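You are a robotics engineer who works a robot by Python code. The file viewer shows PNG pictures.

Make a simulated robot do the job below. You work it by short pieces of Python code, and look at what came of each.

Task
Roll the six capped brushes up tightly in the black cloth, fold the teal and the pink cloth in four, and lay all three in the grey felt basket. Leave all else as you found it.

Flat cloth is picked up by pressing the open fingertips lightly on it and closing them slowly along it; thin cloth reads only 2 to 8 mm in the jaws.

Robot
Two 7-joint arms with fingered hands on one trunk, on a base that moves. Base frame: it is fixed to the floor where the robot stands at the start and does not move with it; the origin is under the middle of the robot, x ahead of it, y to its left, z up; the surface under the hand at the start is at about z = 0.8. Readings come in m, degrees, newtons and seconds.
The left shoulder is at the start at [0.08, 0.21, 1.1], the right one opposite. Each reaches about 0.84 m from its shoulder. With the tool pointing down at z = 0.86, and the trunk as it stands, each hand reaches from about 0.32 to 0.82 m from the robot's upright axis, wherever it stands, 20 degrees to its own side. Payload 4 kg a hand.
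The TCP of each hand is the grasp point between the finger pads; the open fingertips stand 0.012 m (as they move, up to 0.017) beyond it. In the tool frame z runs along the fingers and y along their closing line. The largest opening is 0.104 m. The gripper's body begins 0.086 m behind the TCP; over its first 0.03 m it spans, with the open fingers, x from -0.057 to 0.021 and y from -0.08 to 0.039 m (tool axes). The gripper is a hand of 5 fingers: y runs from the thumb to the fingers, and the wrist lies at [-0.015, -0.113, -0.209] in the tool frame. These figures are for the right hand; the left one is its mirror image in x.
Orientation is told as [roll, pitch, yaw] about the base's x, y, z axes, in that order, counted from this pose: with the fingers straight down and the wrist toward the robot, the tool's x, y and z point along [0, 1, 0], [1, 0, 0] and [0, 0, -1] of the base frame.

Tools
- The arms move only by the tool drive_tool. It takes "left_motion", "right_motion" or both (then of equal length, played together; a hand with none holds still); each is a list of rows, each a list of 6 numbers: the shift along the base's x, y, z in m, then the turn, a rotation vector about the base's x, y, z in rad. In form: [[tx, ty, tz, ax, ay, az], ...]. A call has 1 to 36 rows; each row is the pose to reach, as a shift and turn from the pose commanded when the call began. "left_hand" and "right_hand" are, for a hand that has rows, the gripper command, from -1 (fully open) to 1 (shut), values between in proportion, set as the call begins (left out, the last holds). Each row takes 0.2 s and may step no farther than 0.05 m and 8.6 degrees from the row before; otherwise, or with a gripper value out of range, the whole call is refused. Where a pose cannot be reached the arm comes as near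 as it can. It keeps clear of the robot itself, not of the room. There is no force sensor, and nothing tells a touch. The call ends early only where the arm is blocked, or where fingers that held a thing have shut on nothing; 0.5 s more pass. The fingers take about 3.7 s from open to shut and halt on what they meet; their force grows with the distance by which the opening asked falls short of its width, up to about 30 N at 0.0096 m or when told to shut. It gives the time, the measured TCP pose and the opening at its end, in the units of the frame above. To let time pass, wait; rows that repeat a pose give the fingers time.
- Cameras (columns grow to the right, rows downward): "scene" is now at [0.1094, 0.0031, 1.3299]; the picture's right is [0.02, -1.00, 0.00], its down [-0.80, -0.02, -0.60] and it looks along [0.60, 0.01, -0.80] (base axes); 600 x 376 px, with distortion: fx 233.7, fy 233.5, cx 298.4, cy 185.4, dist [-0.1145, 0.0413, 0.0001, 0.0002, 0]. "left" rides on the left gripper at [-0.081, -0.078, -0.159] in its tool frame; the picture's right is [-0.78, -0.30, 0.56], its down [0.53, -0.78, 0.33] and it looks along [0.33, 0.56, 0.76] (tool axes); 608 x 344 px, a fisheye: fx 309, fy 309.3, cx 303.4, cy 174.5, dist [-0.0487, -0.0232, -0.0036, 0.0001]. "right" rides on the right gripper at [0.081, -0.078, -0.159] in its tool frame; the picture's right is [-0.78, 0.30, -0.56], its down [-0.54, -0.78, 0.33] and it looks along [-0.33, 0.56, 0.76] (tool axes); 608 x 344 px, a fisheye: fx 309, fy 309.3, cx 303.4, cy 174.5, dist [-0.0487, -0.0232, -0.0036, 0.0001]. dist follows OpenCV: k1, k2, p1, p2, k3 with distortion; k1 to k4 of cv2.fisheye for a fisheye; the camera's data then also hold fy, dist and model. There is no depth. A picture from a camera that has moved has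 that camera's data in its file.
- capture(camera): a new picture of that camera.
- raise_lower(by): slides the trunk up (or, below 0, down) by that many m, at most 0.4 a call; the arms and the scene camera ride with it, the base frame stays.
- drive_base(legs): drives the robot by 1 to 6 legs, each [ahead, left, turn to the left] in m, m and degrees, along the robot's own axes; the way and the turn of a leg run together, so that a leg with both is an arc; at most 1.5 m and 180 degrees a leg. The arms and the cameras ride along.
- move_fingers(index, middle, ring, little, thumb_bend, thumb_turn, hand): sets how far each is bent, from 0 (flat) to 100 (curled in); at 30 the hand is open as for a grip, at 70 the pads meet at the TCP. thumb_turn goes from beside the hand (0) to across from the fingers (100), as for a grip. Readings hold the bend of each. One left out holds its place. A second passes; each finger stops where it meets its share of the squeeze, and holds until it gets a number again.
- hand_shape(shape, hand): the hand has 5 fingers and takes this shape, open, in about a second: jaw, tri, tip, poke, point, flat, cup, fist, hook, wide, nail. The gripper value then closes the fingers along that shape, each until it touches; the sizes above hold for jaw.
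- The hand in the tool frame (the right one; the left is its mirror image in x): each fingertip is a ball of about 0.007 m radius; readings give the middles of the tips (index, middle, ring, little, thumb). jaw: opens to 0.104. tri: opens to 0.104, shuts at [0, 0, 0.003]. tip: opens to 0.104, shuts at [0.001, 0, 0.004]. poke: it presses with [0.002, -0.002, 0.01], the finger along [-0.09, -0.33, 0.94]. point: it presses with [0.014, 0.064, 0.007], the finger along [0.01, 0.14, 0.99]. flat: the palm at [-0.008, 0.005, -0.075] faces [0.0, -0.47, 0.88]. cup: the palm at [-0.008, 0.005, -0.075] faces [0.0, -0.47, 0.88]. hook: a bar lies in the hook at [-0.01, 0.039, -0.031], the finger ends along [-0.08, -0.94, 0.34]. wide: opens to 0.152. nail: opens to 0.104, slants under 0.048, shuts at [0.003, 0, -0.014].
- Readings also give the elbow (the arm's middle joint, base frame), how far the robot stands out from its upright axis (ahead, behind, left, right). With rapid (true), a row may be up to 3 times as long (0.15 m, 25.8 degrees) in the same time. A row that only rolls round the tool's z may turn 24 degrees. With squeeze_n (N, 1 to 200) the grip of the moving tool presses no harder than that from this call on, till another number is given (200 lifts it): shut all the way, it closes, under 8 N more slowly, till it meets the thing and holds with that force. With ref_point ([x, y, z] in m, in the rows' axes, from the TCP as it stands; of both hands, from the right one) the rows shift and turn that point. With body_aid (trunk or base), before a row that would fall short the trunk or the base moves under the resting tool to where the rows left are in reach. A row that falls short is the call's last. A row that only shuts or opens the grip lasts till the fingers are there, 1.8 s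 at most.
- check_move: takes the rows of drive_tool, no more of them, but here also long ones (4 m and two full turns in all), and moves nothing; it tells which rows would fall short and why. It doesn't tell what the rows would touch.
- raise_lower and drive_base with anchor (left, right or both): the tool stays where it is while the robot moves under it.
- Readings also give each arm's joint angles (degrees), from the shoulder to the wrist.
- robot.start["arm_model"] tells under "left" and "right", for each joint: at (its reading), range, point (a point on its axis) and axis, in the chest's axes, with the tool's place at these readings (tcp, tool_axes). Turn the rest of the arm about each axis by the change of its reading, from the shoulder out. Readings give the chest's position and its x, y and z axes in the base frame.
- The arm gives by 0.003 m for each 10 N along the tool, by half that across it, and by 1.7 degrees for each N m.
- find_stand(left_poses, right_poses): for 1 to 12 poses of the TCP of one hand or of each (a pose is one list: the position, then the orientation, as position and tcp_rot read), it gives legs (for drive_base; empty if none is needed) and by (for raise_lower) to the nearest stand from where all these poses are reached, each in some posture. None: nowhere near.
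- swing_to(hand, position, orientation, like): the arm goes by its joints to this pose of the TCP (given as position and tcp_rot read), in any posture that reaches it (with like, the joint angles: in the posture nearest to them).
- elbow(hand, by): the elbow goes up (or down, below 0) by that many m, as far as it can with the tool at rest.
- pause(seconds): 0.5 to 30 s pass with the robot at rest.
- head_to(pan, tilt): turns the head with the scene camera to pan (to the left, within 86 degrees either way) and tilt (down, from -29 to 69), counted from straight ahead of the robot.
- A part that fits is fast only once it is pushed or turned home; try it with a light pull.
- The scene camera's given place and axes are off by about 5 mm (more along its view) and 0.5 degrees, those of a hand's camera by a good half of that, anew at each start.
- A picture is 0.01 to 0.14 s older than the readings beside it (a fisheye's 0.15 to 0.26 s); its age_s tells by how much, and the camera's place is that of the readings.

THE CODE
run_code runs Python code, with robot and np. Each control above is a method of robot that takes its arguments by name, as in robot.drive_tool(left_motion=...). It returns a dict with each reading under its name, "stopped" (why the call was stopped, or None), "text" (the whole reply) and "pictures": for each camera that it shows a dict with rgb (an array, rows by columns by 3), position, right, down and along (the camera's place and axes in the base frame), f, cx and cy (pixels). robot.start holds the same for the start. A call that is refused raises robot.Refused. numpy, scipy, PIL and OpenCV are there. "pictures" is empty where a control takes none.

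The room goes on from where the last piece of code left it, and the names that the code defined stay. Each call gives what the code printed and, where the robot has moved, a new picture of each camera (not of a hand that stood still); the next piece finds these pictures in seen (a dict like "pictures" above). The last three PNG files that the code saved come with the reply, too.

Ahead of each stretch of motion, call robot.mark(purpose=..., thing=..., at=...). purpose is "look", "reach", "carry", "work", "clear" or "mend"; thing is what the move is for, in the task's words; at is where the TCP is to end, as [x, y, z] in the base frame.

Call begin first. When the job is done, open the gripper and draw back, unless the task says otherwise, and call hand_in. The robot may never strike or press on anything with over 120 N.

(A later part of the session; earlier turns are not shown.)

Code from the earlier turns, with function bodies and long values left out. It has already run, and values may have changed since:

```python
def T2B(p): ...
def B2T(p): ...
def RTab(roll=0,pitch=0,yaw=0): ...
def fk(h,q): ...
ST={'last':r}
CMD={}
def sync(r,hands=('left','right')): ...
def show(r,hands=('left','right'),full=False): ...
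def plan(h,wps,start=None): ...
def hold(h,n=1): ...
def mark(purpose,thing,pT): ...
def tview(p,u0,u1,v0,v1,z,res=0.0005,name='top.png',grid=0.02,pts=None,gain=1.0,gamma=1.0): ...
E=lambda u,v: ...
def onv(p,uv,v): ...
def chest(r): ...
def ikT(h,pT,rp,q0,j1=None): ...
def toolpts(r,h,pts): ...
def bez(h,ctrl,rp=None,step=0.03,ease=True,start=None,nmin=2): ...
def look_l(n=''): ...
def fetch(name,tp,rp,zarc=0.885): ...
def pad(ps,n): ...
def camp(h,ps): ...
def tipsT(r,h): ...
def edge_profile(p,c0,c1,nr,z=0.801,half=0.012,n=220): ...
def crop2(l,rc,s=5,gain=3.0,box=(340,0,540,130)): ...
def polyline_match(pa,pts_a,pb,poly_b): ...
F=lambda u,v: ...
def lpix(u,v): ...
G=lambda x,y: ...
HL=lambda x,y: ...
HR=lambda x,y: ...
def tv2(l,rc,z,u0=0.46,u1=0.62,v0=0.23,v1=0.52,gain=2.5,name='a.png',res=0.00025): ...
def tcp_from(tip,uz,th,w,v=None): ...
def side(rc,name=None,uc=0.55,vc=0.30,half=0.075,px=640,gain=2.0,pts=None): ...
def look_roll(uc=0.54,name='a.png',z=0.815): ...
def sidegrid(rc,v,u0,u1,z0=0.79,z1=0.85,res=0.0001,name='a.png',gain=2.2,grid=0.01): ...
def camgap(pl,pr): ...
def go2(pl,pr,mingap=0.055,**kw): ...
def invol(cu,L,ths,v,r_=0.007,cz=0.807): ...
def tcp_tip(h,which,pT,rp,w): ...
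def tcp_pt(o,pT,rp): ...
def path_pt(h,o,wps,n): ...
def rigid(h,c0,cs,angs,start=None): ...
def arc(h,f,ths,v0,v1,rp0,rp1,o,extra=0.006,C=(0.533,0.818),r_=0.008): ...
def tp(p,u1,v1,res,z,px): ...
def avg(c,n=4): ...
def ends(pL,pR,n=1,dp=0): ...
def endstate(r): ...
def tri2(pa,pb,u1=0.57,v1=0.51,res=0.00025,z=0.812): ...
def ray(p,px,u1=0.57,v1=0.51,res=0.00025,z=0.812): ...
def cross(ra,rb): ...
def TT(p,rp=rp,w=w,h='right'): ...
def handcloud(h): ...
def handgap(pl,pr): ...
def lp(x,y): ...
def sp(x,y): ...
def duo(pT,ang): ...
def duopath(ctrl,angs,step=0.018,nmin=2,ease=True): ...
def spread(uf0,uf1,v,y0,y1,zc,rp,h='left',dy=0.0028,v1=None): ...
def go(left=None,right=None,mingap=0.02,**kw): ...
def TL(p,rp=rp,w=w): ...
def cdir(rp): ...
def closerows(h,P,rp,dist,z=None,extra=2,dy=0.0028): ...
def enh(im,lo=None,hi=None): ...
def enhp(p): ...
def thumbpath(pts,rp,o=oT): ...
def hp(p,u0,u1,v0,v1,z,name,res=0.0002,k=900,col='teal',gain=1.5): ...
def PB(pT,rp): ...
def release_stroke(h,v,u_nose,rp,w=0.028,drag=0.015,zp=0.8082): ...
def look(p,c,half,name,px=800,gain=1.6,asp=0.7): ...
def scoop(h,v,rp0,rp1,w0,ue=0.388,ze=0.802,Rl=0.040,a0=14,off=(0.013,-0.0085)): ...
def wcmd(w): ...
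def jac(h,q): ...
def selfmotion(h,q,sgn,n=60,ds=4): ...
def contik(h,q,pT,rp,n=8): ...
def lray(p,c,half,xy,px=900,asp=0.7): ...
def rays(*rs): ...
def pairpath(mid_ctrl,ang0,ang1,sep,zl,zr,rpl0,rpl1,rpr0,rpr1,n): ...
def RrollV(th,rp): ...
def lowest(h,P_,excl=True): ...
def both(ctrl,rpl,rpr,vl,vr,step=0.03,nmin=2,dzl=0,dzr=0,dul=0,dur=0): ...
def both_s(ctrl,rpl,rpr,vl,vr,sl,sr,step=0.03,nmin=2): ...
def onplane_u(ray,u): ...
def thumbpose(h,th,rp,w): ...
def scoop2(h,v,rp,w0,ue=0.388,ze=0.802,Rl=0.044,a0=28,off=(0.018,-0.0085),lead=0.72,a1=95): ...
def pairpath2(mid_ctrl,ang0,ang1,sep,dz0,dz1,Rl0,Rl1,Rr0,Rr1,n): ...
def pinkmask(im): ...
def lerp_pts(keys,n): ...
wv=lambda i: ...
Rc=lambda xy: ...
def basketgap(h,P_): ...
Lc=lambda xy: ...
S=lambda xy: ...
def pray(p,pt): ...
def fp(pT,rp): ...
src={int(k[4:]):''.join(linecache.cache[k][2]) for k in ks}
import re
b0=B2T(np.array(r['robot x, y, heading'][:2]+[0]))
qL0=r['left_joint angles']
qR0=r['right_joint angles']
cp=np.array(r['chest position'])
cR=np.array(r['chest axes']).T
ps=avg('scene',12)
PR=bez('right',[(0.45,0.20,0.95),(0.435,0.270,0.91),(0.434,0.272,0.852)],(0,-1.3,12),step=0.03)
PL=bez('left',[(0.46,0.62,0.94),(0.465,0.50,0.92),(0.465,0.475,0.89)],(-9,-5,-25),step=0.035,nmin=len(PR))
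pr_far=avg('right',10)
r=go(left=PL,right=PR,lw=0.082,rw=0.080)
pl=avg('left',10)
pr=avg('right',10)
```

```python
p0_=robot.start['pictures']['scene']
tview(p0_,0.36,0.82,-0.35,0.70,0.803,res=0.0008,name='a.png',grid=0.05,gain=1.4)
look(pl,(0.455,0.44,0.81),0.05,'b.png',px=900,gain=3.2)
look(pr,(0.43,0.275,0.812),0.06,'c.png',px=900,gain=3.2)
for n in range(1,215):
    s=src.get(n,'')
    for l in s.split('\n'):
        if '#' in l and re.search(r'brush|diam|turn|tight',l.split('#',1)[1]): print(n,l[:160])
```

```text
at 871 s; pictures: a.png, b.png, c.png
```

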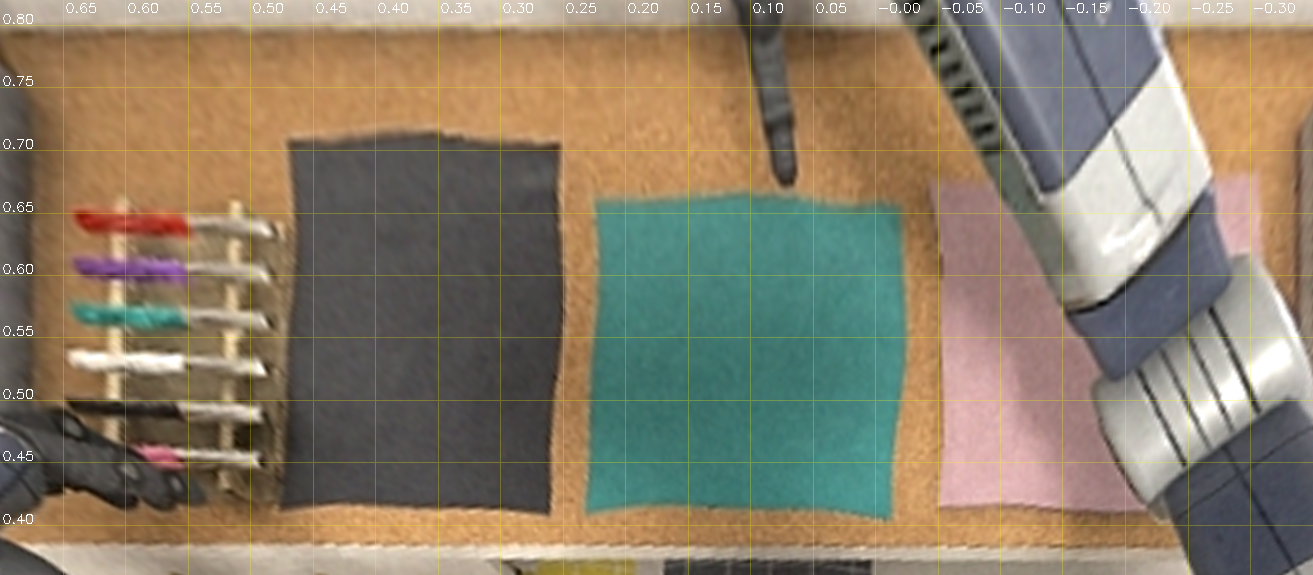

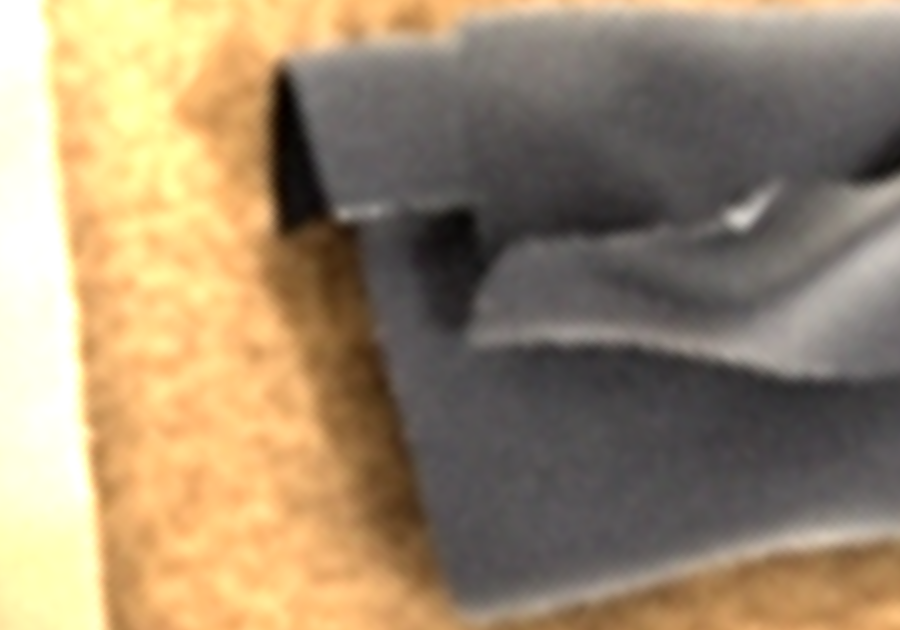

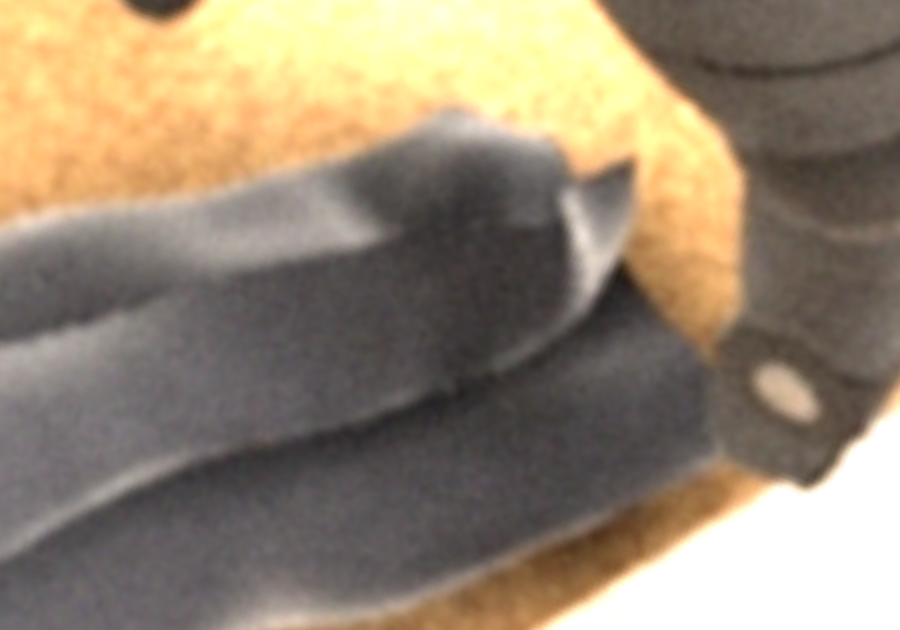

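```python
oL_=np.array((0.011,0.0475,0.0042));oR_=np.array((-0.003,0.0465,0.0035))
print(np.array(ST['last']['left_fingertips']),np.array(ST['last']['right_fingertips']))
rpL=(-8,-1.5,-10);rpR=(4,20,12)
def LP_(p,rp=None): return (T2B(tcp_pt(oL_,p,rp or rpL)),RTab(*(rp or rpL)))
def RP_(p,rp=None): return (T2B(tcp_pt(oR_,p,rp or rpR)),RTab(*(rp or rpR)))
qL=ST['last']['left_joint angles'];qR=ST['last']['right_joint angles']
for du,z in [(0,0.85),(0,0.83),(-0.03,0.832),(-0.06,0.828)]:
    a=LP_((0.478+du,0.385,z));b=RP_((0.458+du,0.287,z))
    qL=contik('left',qL,B2T(a[0]),rpL);qR=contik('right',qR,B2T(b[0]),rpR)
    print(B2T(a[0]).round(3),B2T(b[0]).round(3),handgap([a],[b]).round(3),round(camgap([a],[b]),3),qL.round(0),qR.round(0))
```

```text
[[-0.0062  0.0486  0.0035]
 [ 0.0111  0.0485  0.0041]
 [ 0.028   0.0485 -0.0006]
 [ 0.0419  0.049  -0.015 ]
 [-0.0003 -0.0482  0.0027]] [[ 0.0049  0.0471  0.0039]
 [-0.0111  0.047   0.004 ]
 [-0.0277  0.0469  0.0001]
 [-0.0431  0.0482 -0.0149]
 [ 0.0004 -0.0486  0.0022]]
[0.429 0.383 0.854] [0.416 0.281 0.869] [0.011] 0.055 [ 43.  15. -64. 120.  11. -86.  20.] [ -13.   31.  -18.  102.    8. -114.   25.]
[0.429 0.383 0.834] [0.416 0.281 0.849] [0.011] 0.055 [ 46.  10. -66. 118.   8. -82.  16.] [ -12.   28.  -19.  101.    7. -110.   24.]
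[0.399 0.383 0.836] [0.386 0.281 0.851] [0.011] 0.055 [ 50.  -2. -66. 123.   2. -83.   7.] [ -13.   24.  -20.  107.    5. -113.   26.]
[0.369 0.383 0.832] [0.356 0.281 0.847] [0.011] 0.055 [ 48. -16. -58. 128.  -4. -81.  -4.] [ -14.   20.  -22.  113.    3. -114.   28.]
at 871 s; pictures: none, as the robot has not moved
```

```python
pl_a=avg('left',24);pr_a=avg('right',24)
oL_=np.array((0.0025,0.0485,0.0038));oR_=np.array((-0.003,0.047,0.004))
rpL=(-2,-1,-20);rpR=(2,0,27)
a=LP_((0.474,0.394,0.848));b=RP_((0.459,0.296,0.848))
print(B2T(a[0]).round(3),B2T(b[0]).round(3),handgap([a],[b]).round(3),round(camgap([a],[b]),3))
qL=ST['last']['left_joint angles'];qR=ST['last']['right_joint angles']
for du,z in [(0,0.848),(0,0.83),(-0.03,0.832),(-0.06,0.828)]:
    a1=LP_((0.474+du,0.394,z));b1=RP_((0.459+du,0.296,z))
    qL=contik('left',qL,B2T(a1[0]),rpL);qR=contik('right',qR,B2T(b1[0]),rpR);print(qL.round(0),qR.round(0))
PL=bez('left',[(0.445,0.44,0.875),B2T(a[0])],rpL,step=0.022)
PR=bez('right',[B2T(b[0])],rpR,step=0.02,nmin=len(PL))
print(handgap(PL,PR).round(3),camgap(PL,PR))
```

```text
[0.428 0.408 0.851] [0.416 0.277 0.852] [0.01] 0.058
[ 49.  16. -65. 119.  16. -87.   5.] [ -6.  13. -23. 116.   5. -90.   5.]
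[ 52.  12. -67. 118.  14. -84.   1.] [ -5.  10. -23. 114.   4. -86.   4.]
[ 57.  -1. -67. 124.   8. -86.  -8.] [ -6.   5. -24. 120.   1. -87.   5.]
[ 56. -16. -59. 128.   1. -85. -21.] [ -7.  -1. -25. 124.  -3. -86.   6.]
[0.081 0.066 0.048 0.031 0.018 0.01 ] 0.05789541612157458
at 871 s; pictures: none, as the robot has not moved
```

```python
best=[]
for rl in(-2,-5,-8):
  for yl in(-20,-28,-35):
    for rr in(2,5,8):
      for yr in(27,35):
        for pr_ in(0,6):
            a=LP_((0.474,0.394,0.83),(rl,-1,yl));b=RP_((0.459,0.296,0.83),(rr,pr_,yr))
            best.append((round(float(handgap([a],[b])[0]),3),round(camgap([a],[b]),3),rl,yl,rr,yr,pr_))
for x in sorted(best):
    if 0.026<=x[0]<=0.034: print(x)
print(max(best))
```

```text
(0.026, np.float64(0.073), -5, -20, 5, 27, 0)
(0.026, np.float64(0.073), -2, -20, 8, 27, 0)
(0.027, np.float64(0.073), -8, -20, 5, 27, 6)
(0.028, np.float64(0.074), -5, -20, 8, 27, 6)
(0.028, np.float64(0.075), -5, -20, 2, 35, 6)
(0.029, np.float64(0.076), -8, -20, 2, 27, 0)
(0.029, np.float64(0.076), -2, -20, 5, 35, 6)
(0.03, np.float64(0.077), -5, -28, 2, 27, 6)
(0.031, np.float64(0.078), -2, -28, 2, 27, 0)
(0.031, np.float64(0.078), -2, -20, 2, 35, 0)
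(0.033, np.float64(0.079), -2, -28, 5, 27, 6)
(0.034, np.float64(0.081), -5, -20, 8, 27, 0)
(0.056, np.float64(0.109), -8, -20, 8, 35, 0)
at 871 s; pictures: none, as the robot has not moved
```

```python
rpL=(-5,-1,-20);rpR=(5,0,27)
a=LP_((0.474,0.394,0.843));b=RP_((0.459,0.296,0.843))
mark('mend','black cloth tail',B2T(a[0]))
PL=bez('left',[(0.445,0.44,0.872),B2T(a[0])],rpL,step=0.022)
PR=bez('right',[B2T(b[0])],rpR,step=0.02,nmin=len(PL))
r=go2(PL,PR)
print(tipsT(r,'left').round(4));print(tipsT(r,'right').round(4))
pl_b=avg('left',24);pr_b=avg('right',24)
print(B2T(pl_b['position']),B2T(pr_b['position']),B2T(pl_a['position']),B2T(pr_a['position']))
tview(pl_b,0.38,0.52,0.23,0.47,0.82,res=0.00025,name='a.png',gain=2.8,gamma=0.85)
tview(pr_b,0.38,0.52,0.23,0.47,0.82,res=0.00025,name='b.png',gain=2.8,gamma=0.85)
tview(pl_a,0.38,0.52,0.23,0.47,0.82,res=0.00025,name='c.png',gain=2.8,gamma=0.85)
```

```text
cam gap 0.073 6 6 every row is in reach
t 873.5 stopped: None
  left T [0.4272 0.4092 0.8464] rpy [ -5.   -1.3 -20. ] w 0.0796 err mm [-0.4  0.7  0.2] q [51.7, 13.8, -64.6, 119.2, 19.0, -85.8, 2.9] elb [0.11 0.57 0.87]
  right T [0.4156 0.276  0.8472] rpy [ 4.9 -0.1 27.1] w 0.0789 err mm [-0.3 -1.  -0. ] q [-4.2, 11.2, -21.1, 115.8, 7.9, -88.8, 4.1] elb [0.13 0.08 0.86]
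[[0.4707 0.3865 0.8446]
 [0.4765 0.4027 0.8424]
 [0.4824 0.4189 0.8457]
 [0.4877 0.433  0.8588]
 [0.3818 0.4252 0.8426]]
[[0.4551 0.3021 0.8438]
 [0.4623 0.2879 0.8423]
 [0.4699 0.2728 0.8448]
 [0.4786 0.2586 0.8584]
 [0.372  0.2544 0.845 ]]
[0.3293 0.375  1.007 ] [0.3151 0.3025 1.0085] [0.3596 0.4621 1.0497] [0.3369 0.3365 1.0042]
at 874 s; pictures: scene, right, left, a.png, b.png, c.png
```

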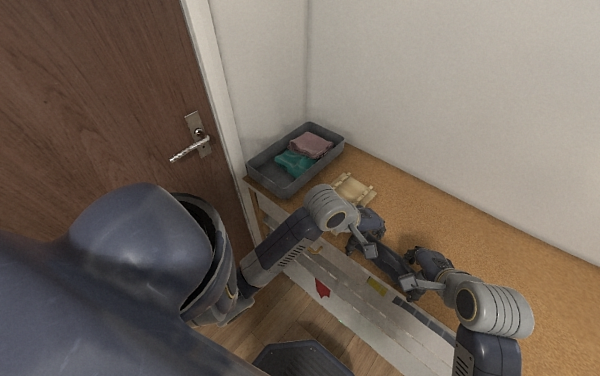

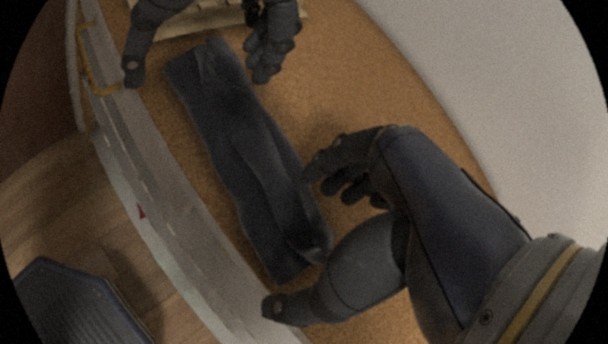

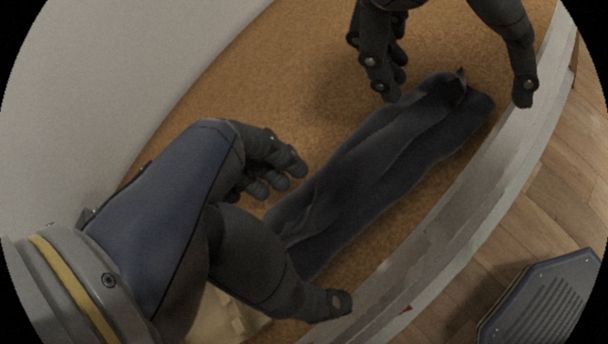

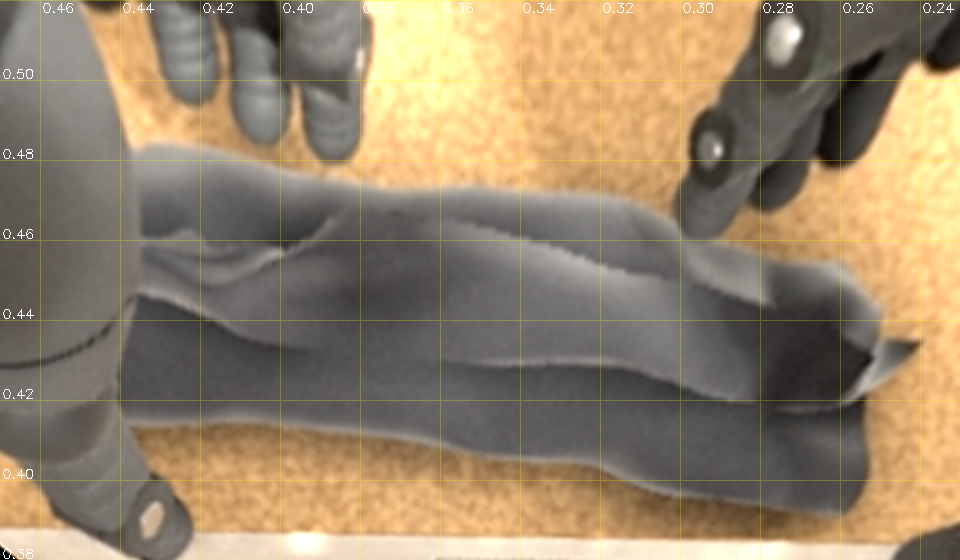

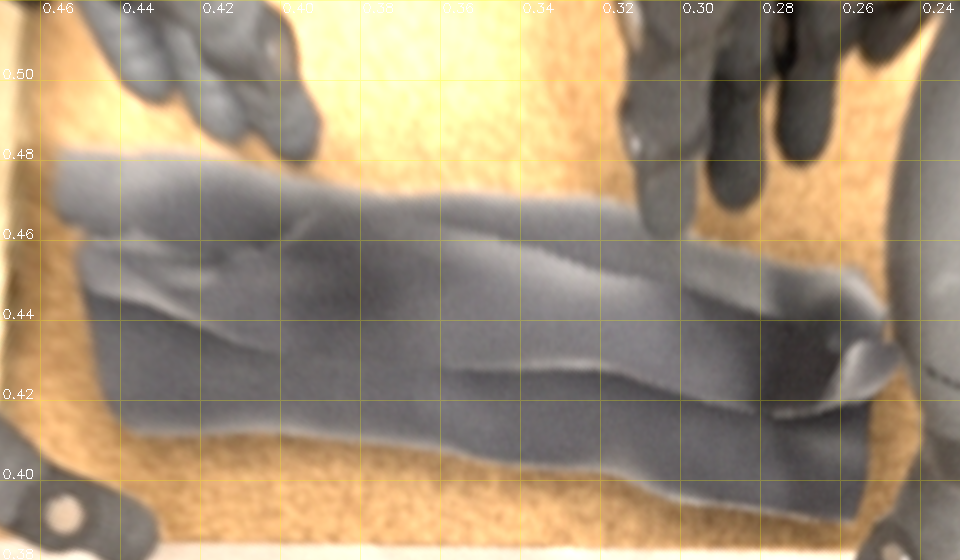

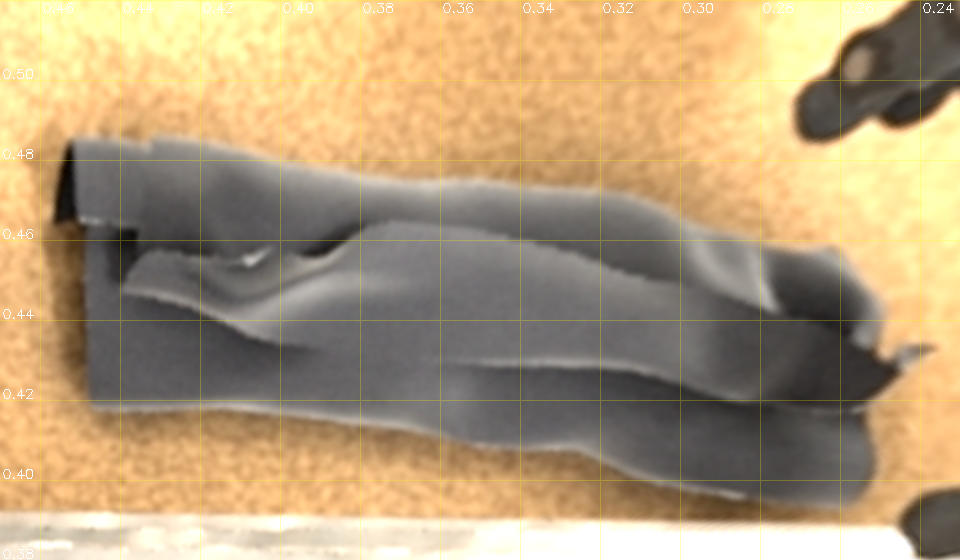

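```python
mark('mend','black cloth tail',B2T(LP_((0.415,0.40,0.828))[0]))
keys=[(0.002,0.836),(0.001,0.8305),(-0.006,0.830),(-0.014,0.831),(-0.022,0.8315)]
PL=[LP_((0.474+du,0.392-0.13*du,z)) for du,z in keys]
PR=[RP_((0.461+du,0.298-0.13*du,z)) for du,z in keys]
r=go2(PL,PR)
print(tipsT(r,'left')[:3].round(4));print(tipsT(r,'right')[:3].round(4))
pl=avg('left',12);pr=avg('right',12)
tview(pl,0.38,0.52,0.23,0.47,0.82,res=0.00025,name='a.png',gain=2.8,gamma=0.85)
tview(pr,0.38,0.52,0.23,0.47,0.82,res=0.00025,name='b.png',gain=2.8,gamma=0.85)
```

```text
cam gap 0.069 5 5 every row is in reach
t 875.2 stopped: None
  left T [0.4061 0.4099 0.8348] rpy [ -5.   -1.4 -20.1] w 0.0796 err mm [0.5 0.5 0.1] q [57.3, 2.1, -65.4, 122.1, 13.3, -85.7, -6.9] elb [0.07 0.52 0.86]
  right T [0.3958 0.2814 0.836 ] rpy [ 4.9 -0.1 27.1] w 0.0789 err mm [-0.2 -0.5  0.3] q [-5.4, 6.5, -22.3, 117.9, 5.2, -86.5, 5.1] elb [0.1  0.08 0.86]
[[0.4496 0.3871 0.833 ]
 [0.4555 0.4033 0.8309]
 [0.4613 0.4195 0.8341]]
[[0.4353 0.3075 0.8326]
 [0.4425 0.2932 0.8311]
 [0.4501 0.2782 0.8336]]
at 875 s; pictures: scene, right, left, a.png, b.png
```

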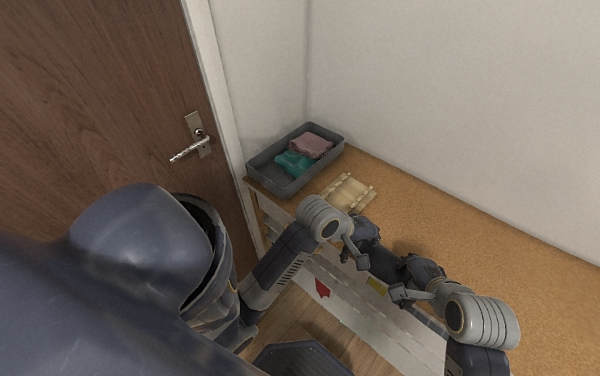

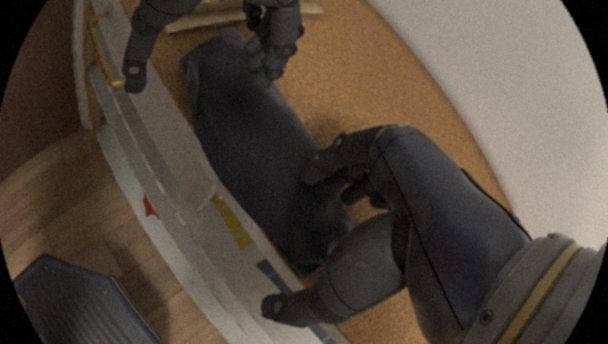

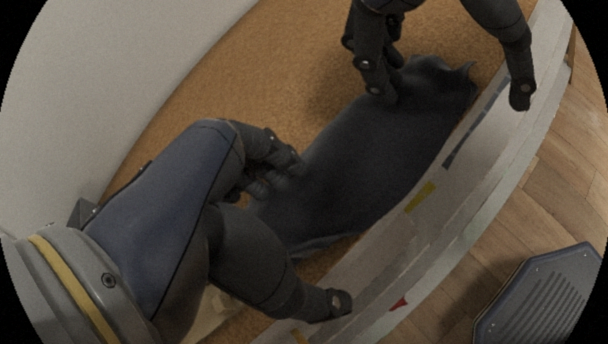

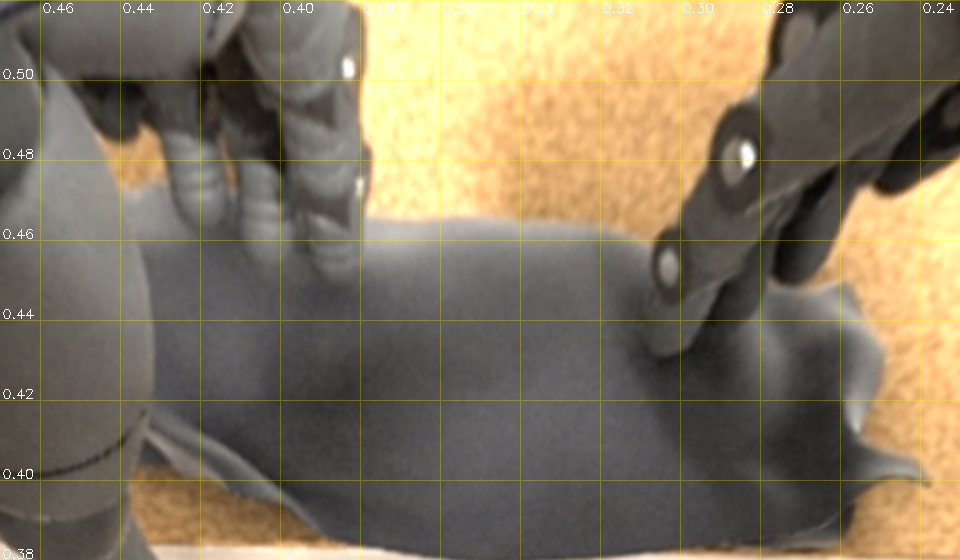

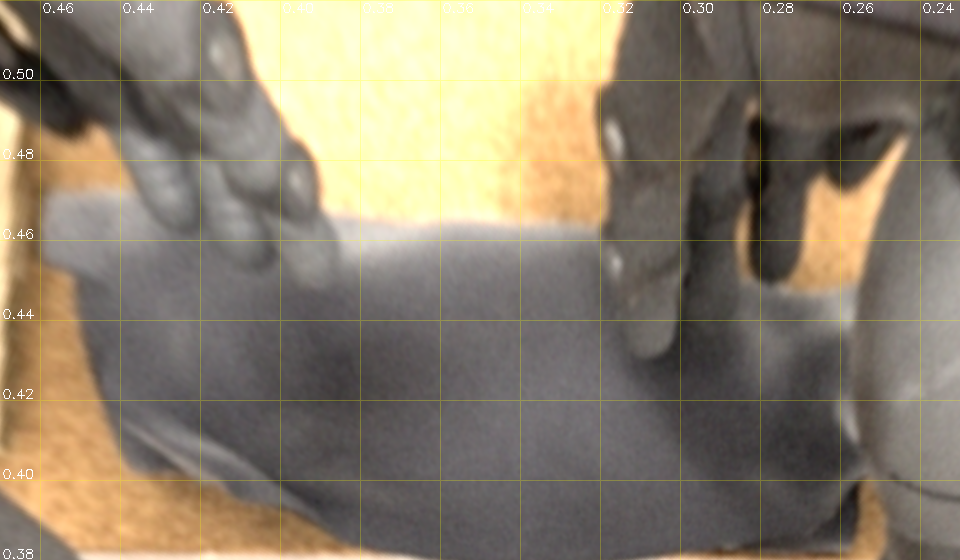

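```python
pl=avg('left',20);pr=avg('right',20);ps=avg('scene',12)
look(pl,(0.415,0.345,0.812),0.11,'a.png',px=1000,gain=3.2)
look(pr,(0.415,0.345,0.812),0.11,'b.png',px=1000,gain=3.2)
tview(ps,0.35,0.52,0.22,0.48,0.81,res=0.0003,name='c.png',gain=2.4,gamma=0.85)
```

```text
at 875 s; pictures: a.png, b.png, c.png
```

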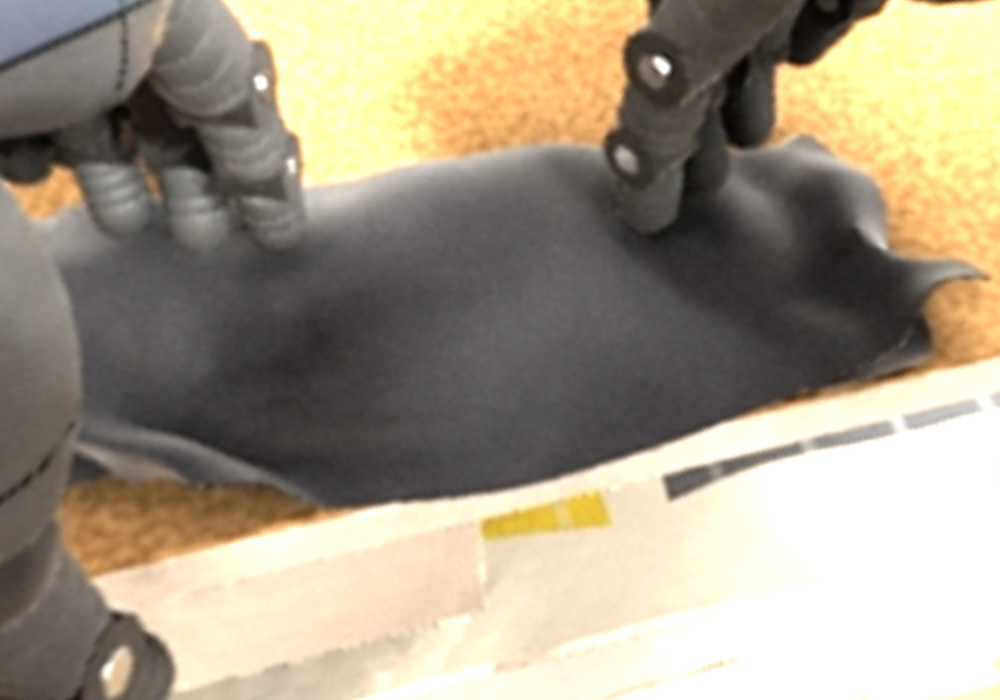

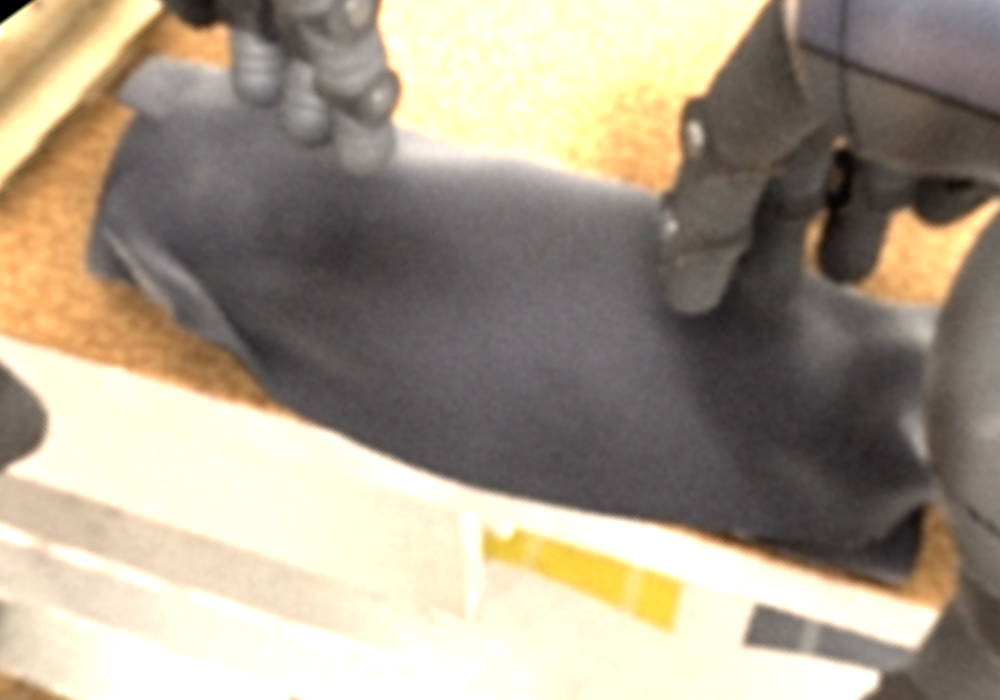

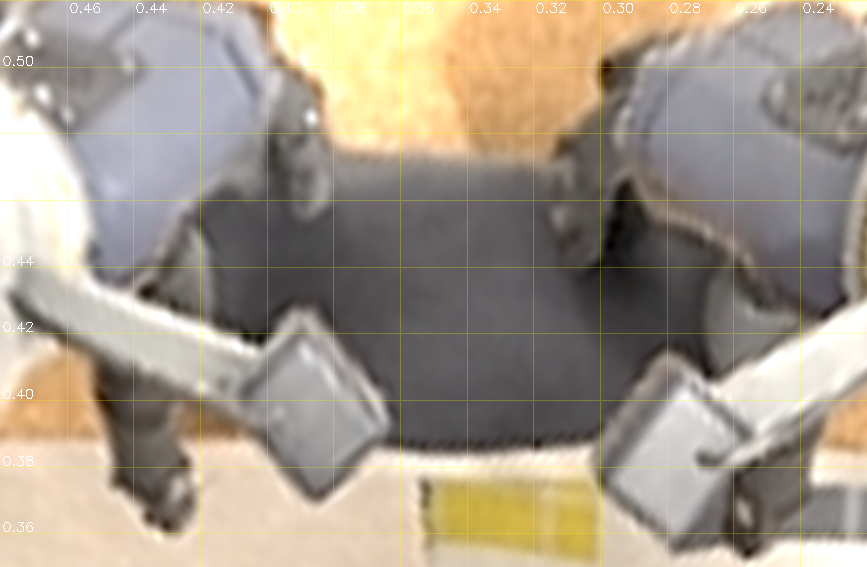

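```python
mark('reach','black cloth roll',(0.423,0.272,0.811))
l0_=B2T(CMD['left'][0]);r0_=B2T(CMD['right'][0])
PL=bez('left',[l0_+(0,0,0.03),(0.425,0.44,0.872),(0.44,0.465,0.872)],(-9,-3,-22),step=0.016)
PR=bez('right',[r0_+(0,0,0.028),(0.425,0.274,0.866),(0.424,0.272,0.835)],(0,-1.3,12),step=0.014,nmin=len(PL))
print(len(PL),len(PR),handgap(PL,PR).round(3))
print([B2T(p+R@oR_).round(3)[[0,2]] for p,R in PR])
r=go2(PL,PR)
print(tipsT(r,'right').round(4))
pl=avg('left',12);pr=avg('right',12)
tview(pl,0.36,0.50,0.23,0.47,0.808,res=0.00025,name='a.png',gain=2.8,gamma=0.85)
tview(pr,0.36,0.50,0.23,0.47,0.808,res=0.00025,name='b.png',gain=2.8,gamma=0.85)
```

```text
7 7 [0.021 0.023 0.03  0.042 0.055 0.066 0.073]
[array([0.44 , 0.837]), array([0.443, 0.845]), array([0.451, 0.852]), array([0.461, 0.853]), array([0.468, 0.845]), array([0.47 , 0.837]), array([0.471, 0.832])]
cam gap 0.068 7 7 every row is in reach
t 877.1 stopped: None
  left T [0.4399 0.4656 0.8722] rpy [ -8.8  -3.1 -21.9] w 0.0796 err mm [-0.1  0.6  0.2] q [59.3, 21.2, -57.4, 117.2, 37.3, -88.2, -4.9] elb [0.12 0.6  0.88]
  right T [0.4239 0.2719 0.8346] rpy [ 0.1 -1.3 12. ] w 0.0789 err mm [-0.1 -0.1 -0.4] q [-9.6, 9.8, -24.9, 114.3, -10.5, -87.5, 21.2] elb [0.12 0.08 0.86]
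[[0.4691 0.2865 0.8318]
 [0.4723 0.2708 0.8316]
 [0.4756 0.2545 0.8355]
 [0.4797 0.2397 0.8505]
 [0.3764 0.2622 0.8313]]
at 877 s; pictures: scene, right, left, a.png, b.png
```

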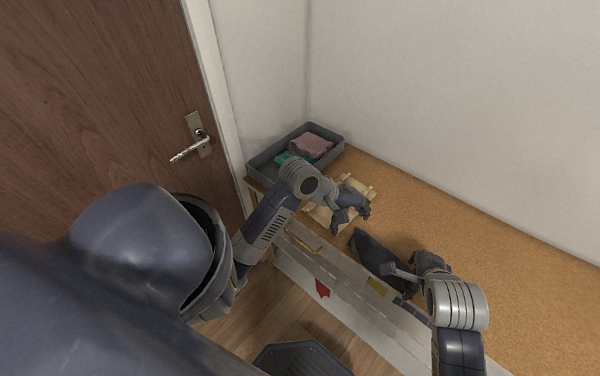

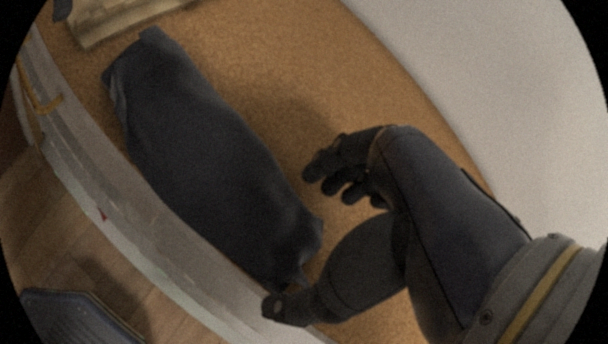

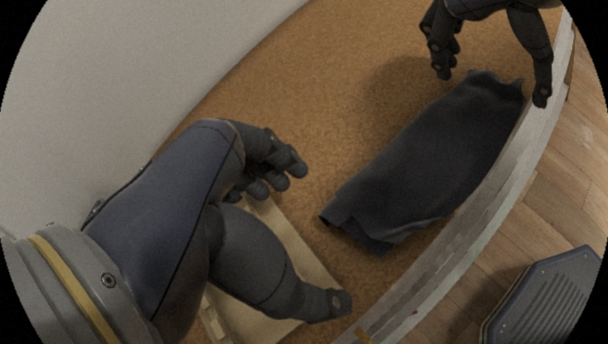

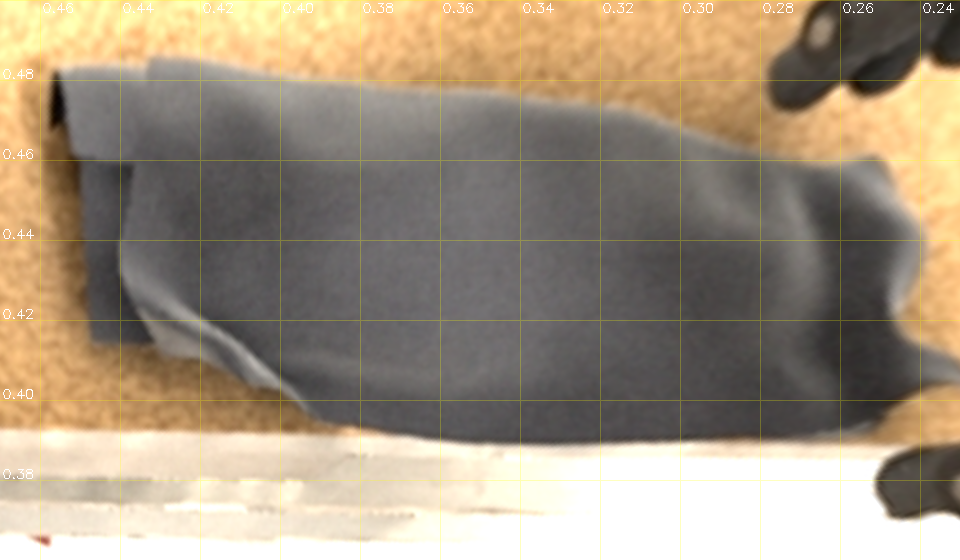

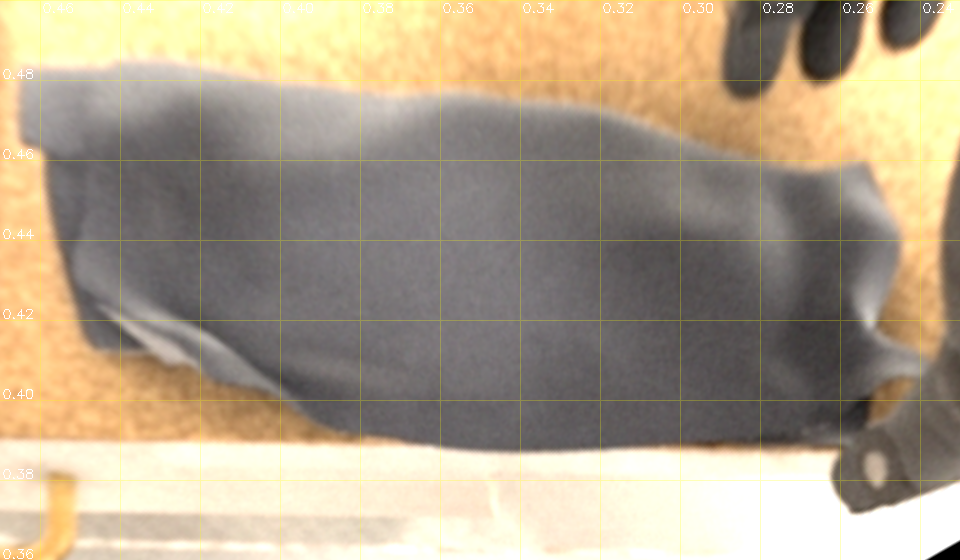

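```python
rp=(0,-1.0,12)
P_=plan('right',[((0.4255,0.275,0.818),rp,0.009),((0.4255,0.275,0.8115),rp,0.007)])
r=go(right=P_);print(tipsT(r,'right').round(4))
r=go(right=hold('right',7),rw=0.0,squeeze_n=10,full=True);print(tipsT(r,'right').round(4))
pl=avg('left',12);pr=avg('right',12)
look(pl,(0.43,0.33,0.812),0.12,'a.png',px=1000,gain=3.0)
look(pr,(0.425,0.30,0.812),0.08,'b.png',px=900,gain=3.2)
```

```text
t 878.1 stopped: None
  right T [0.4251 0.2747 0.8113] rpy [-0.1 -0.8 12. ] w 0.0789 err mm [-0.4 -0.3 -0.2] q [-9.6, 7.7, -25.0, 111.2, -11.4, -83.2, 21.8] elb [0.11 0.08 0.86]
[[0.4702 0.2892 0.808 ]
 [0.4734 0.2736 0.808 ]
 [0.4767 0.2573 0.8119]
 [0.481  0.2425 0.8269]
 [0.3775 0.2649 0.8084]]
t 883.1 stopped: None
  right T [0.4257 0.2738 0.8126] rpy [-0.2 -0.9 11.9] w 0.0016 err mm [ 0.2 -1.2  1.1] q [-9.5, 7.8, -24.9, 111.3, -11.4, -83.4, 21.7] elb [0.11 0.08 0.86]
    tips [[0.0065, 0.0025, 0.0038], [-0.0112, -0.0017, 0.003], [-0.0284, -0.0016, -0.0004], [-0.0428, 0.0008, -0.0129], [-0.0002, -0.0164, 0.0017]] [71.0, 72.0, 72.0, 72.0, 62.0, 100.0]
[[0.4269 0.2807 0.8088]
 [0.4264 0.2625 0.8096]
 [0.43   0.2457 0.8131]
 [0.4351 0.2321 0.8257]
 [0.4097 0.2702 0.8106]]
at 883 s; pictures: scene, right, a.png, b.png
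```

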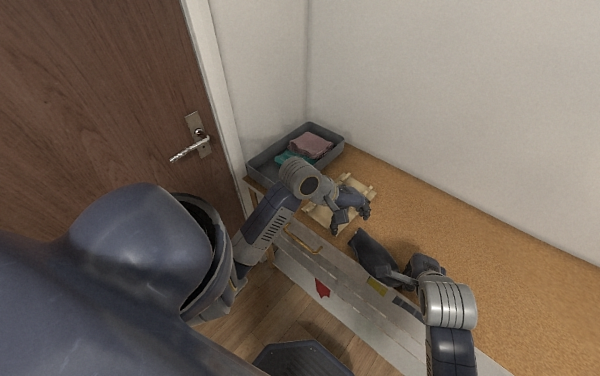

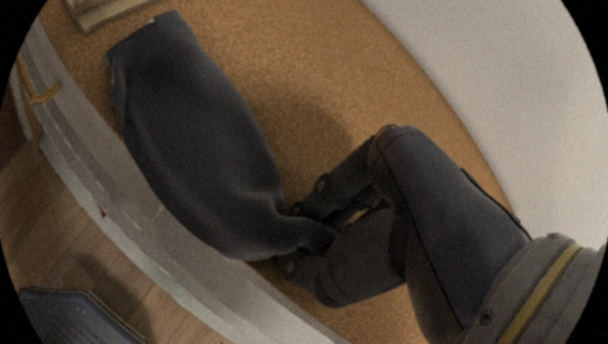

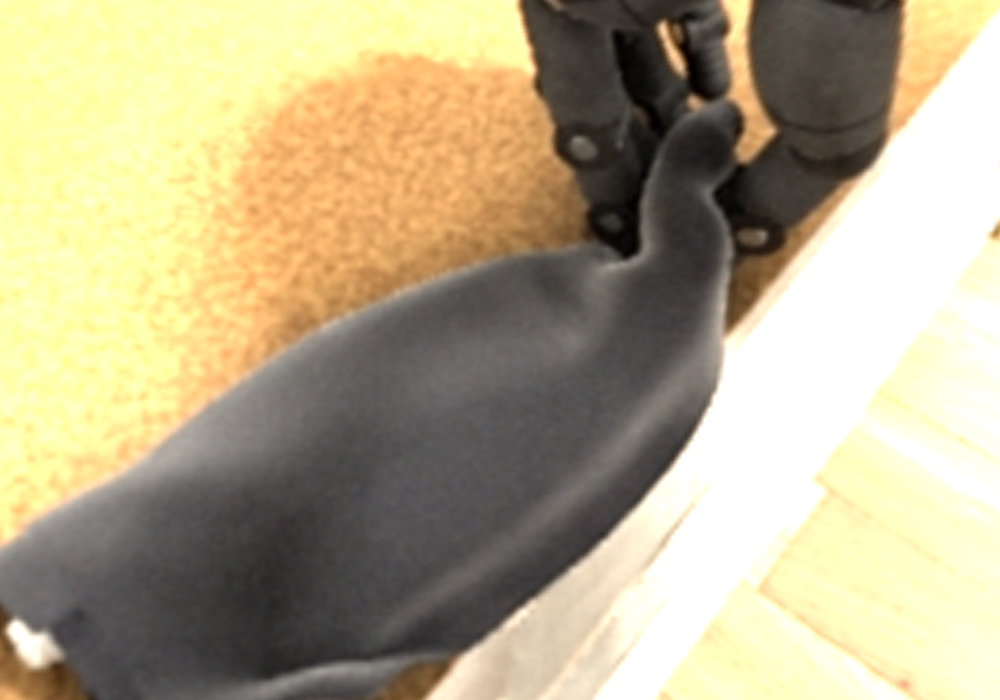

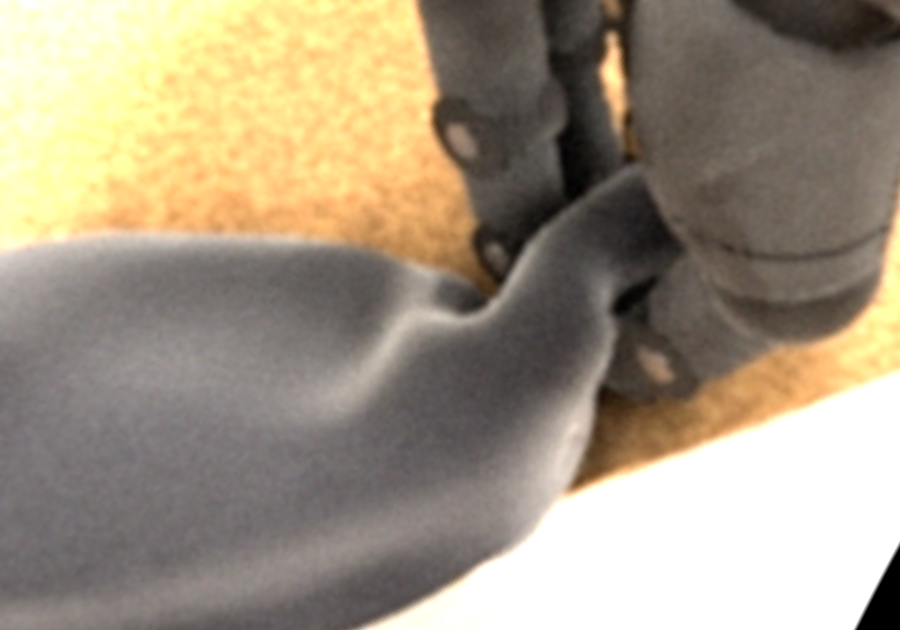

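```python
look(pl,(0.445,0.435,0.81),0.055,'a.png',px=900,gain=2.6)
tview(pl,0.36,0.50,0.23,0.48,0.808,res=0.00025,name='b.png',gain=2.8,gamma=0.85)
tview(pr,0.36,0.50,0.23,0.48,0.808,res=0.00025,name='c.png',gain=2.8,gamma=0.85)
```

```text
at 883 s; pictures: a.png, b.png, c.png
```

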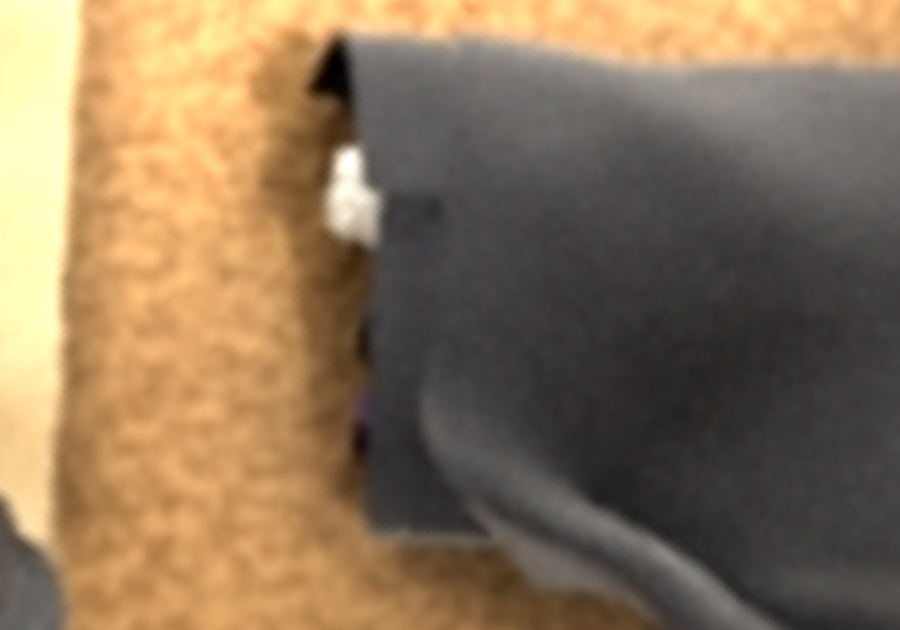

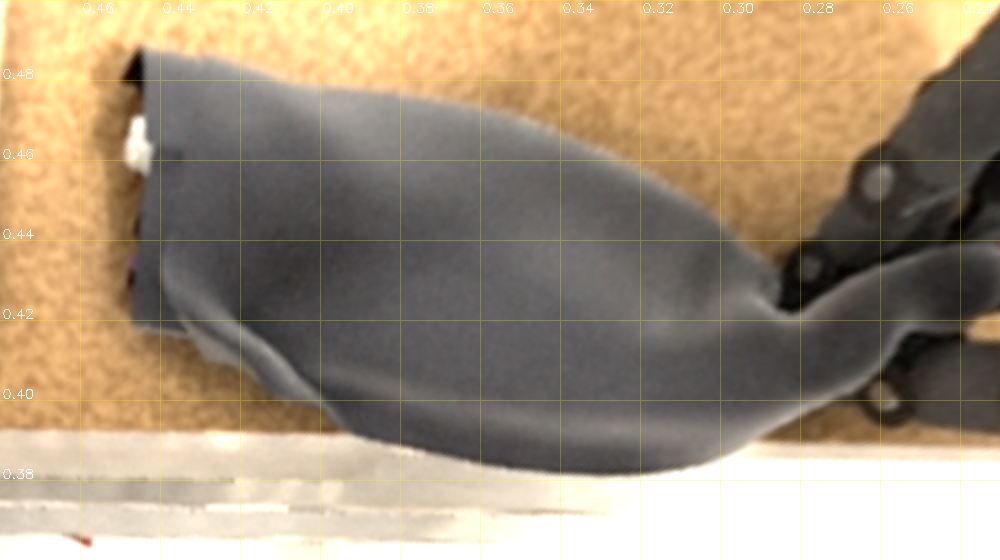

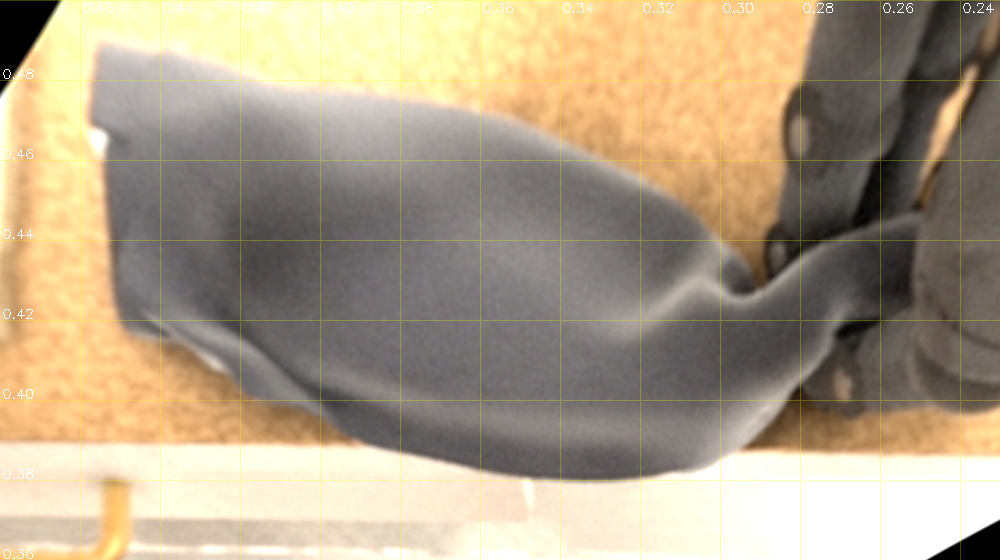

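```python
o_r=np.array((-0.001,-0.008,0.003))
pin=B2T(CMD['right'][0]+CMD['right'][1]@o_r);print(pin)
rpL=(-8,-1.5,-9)
aL=(T2B((0.441,0.365,0.8122)),RTab(*rpL));aL2=(T2B((0.441,0.367,0.84)),RTab(*rpL))
qR=ST['last']['right_joint angles']
for rpR in [(8,20,12),(8,12,20),(12,10,20),(15,0,20),(15,0,27),(20,0,12),(10,-15,15),(10,-20,12),(15,-12,20),(5,-25,12)]:
    b=(T2B(tcp_pt(o_r,(0.428,0.279,0.842),rpR)),RTab(*rpR))
    q=contik('right',qR,B2T(b[0]),rpR)
    print(rpR,handgap([aL,aL2],[b]).round(3),round(camgap([aL,aL2],[b]),3),q.round(0),lowest('right',[b]).round(3))
```

```text
[0.4179 0.2724 0.8084]
(8, 20, 12) [0.032 0.019] 0.063 [ -10.   29.  -18.   97.   10. -106.   24.] [0.825]
(8, 12, 20) [0.008 0.001] 0.032 [ -7.  24. -19. 103.  11. -99.  15.] [0.83]
(12, 10, 20) [0.009 0.001] 0.035 [ -6.  21. -18. 105.  14. -96.  15.] [0.827]
(15, 0, 20) [0.004 0.001] 0.035 [ -3.  13. -18. 111.  15. -85.  11.] [0.831]
(15, 0, 27) [0.01  0.002] 0.044 [ -1.  14. -17. 109.  20. -86.   3.] [0.831]
(20, 0, 12) [0.01  0.002] 0.04 [ -3.  10. -17. 113.  13. -82.  19.] [0.826]
(10, -15, 15) [0.007 0.008] 0.051 [ -5.  -2. -21. 118.  -2. -64.  13.] [0.846]
(10, -20, 12) [0.013 0.019] 0.058 [ -6.  -7. -22. 119.  -9. -56.  17.] [0.849]
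(15, -12, 20) [0.013 0.012] 0.057 [ -1.   1. -18. 116.  14. -68.   4.] [0.839]
(5, -25, 12) [0.026 0.035] 0.07 [ -8. -10. -24. 119. -21. -50.  23.] [0.849]
at 883 s; pictures: none, as the robot has not moved
```

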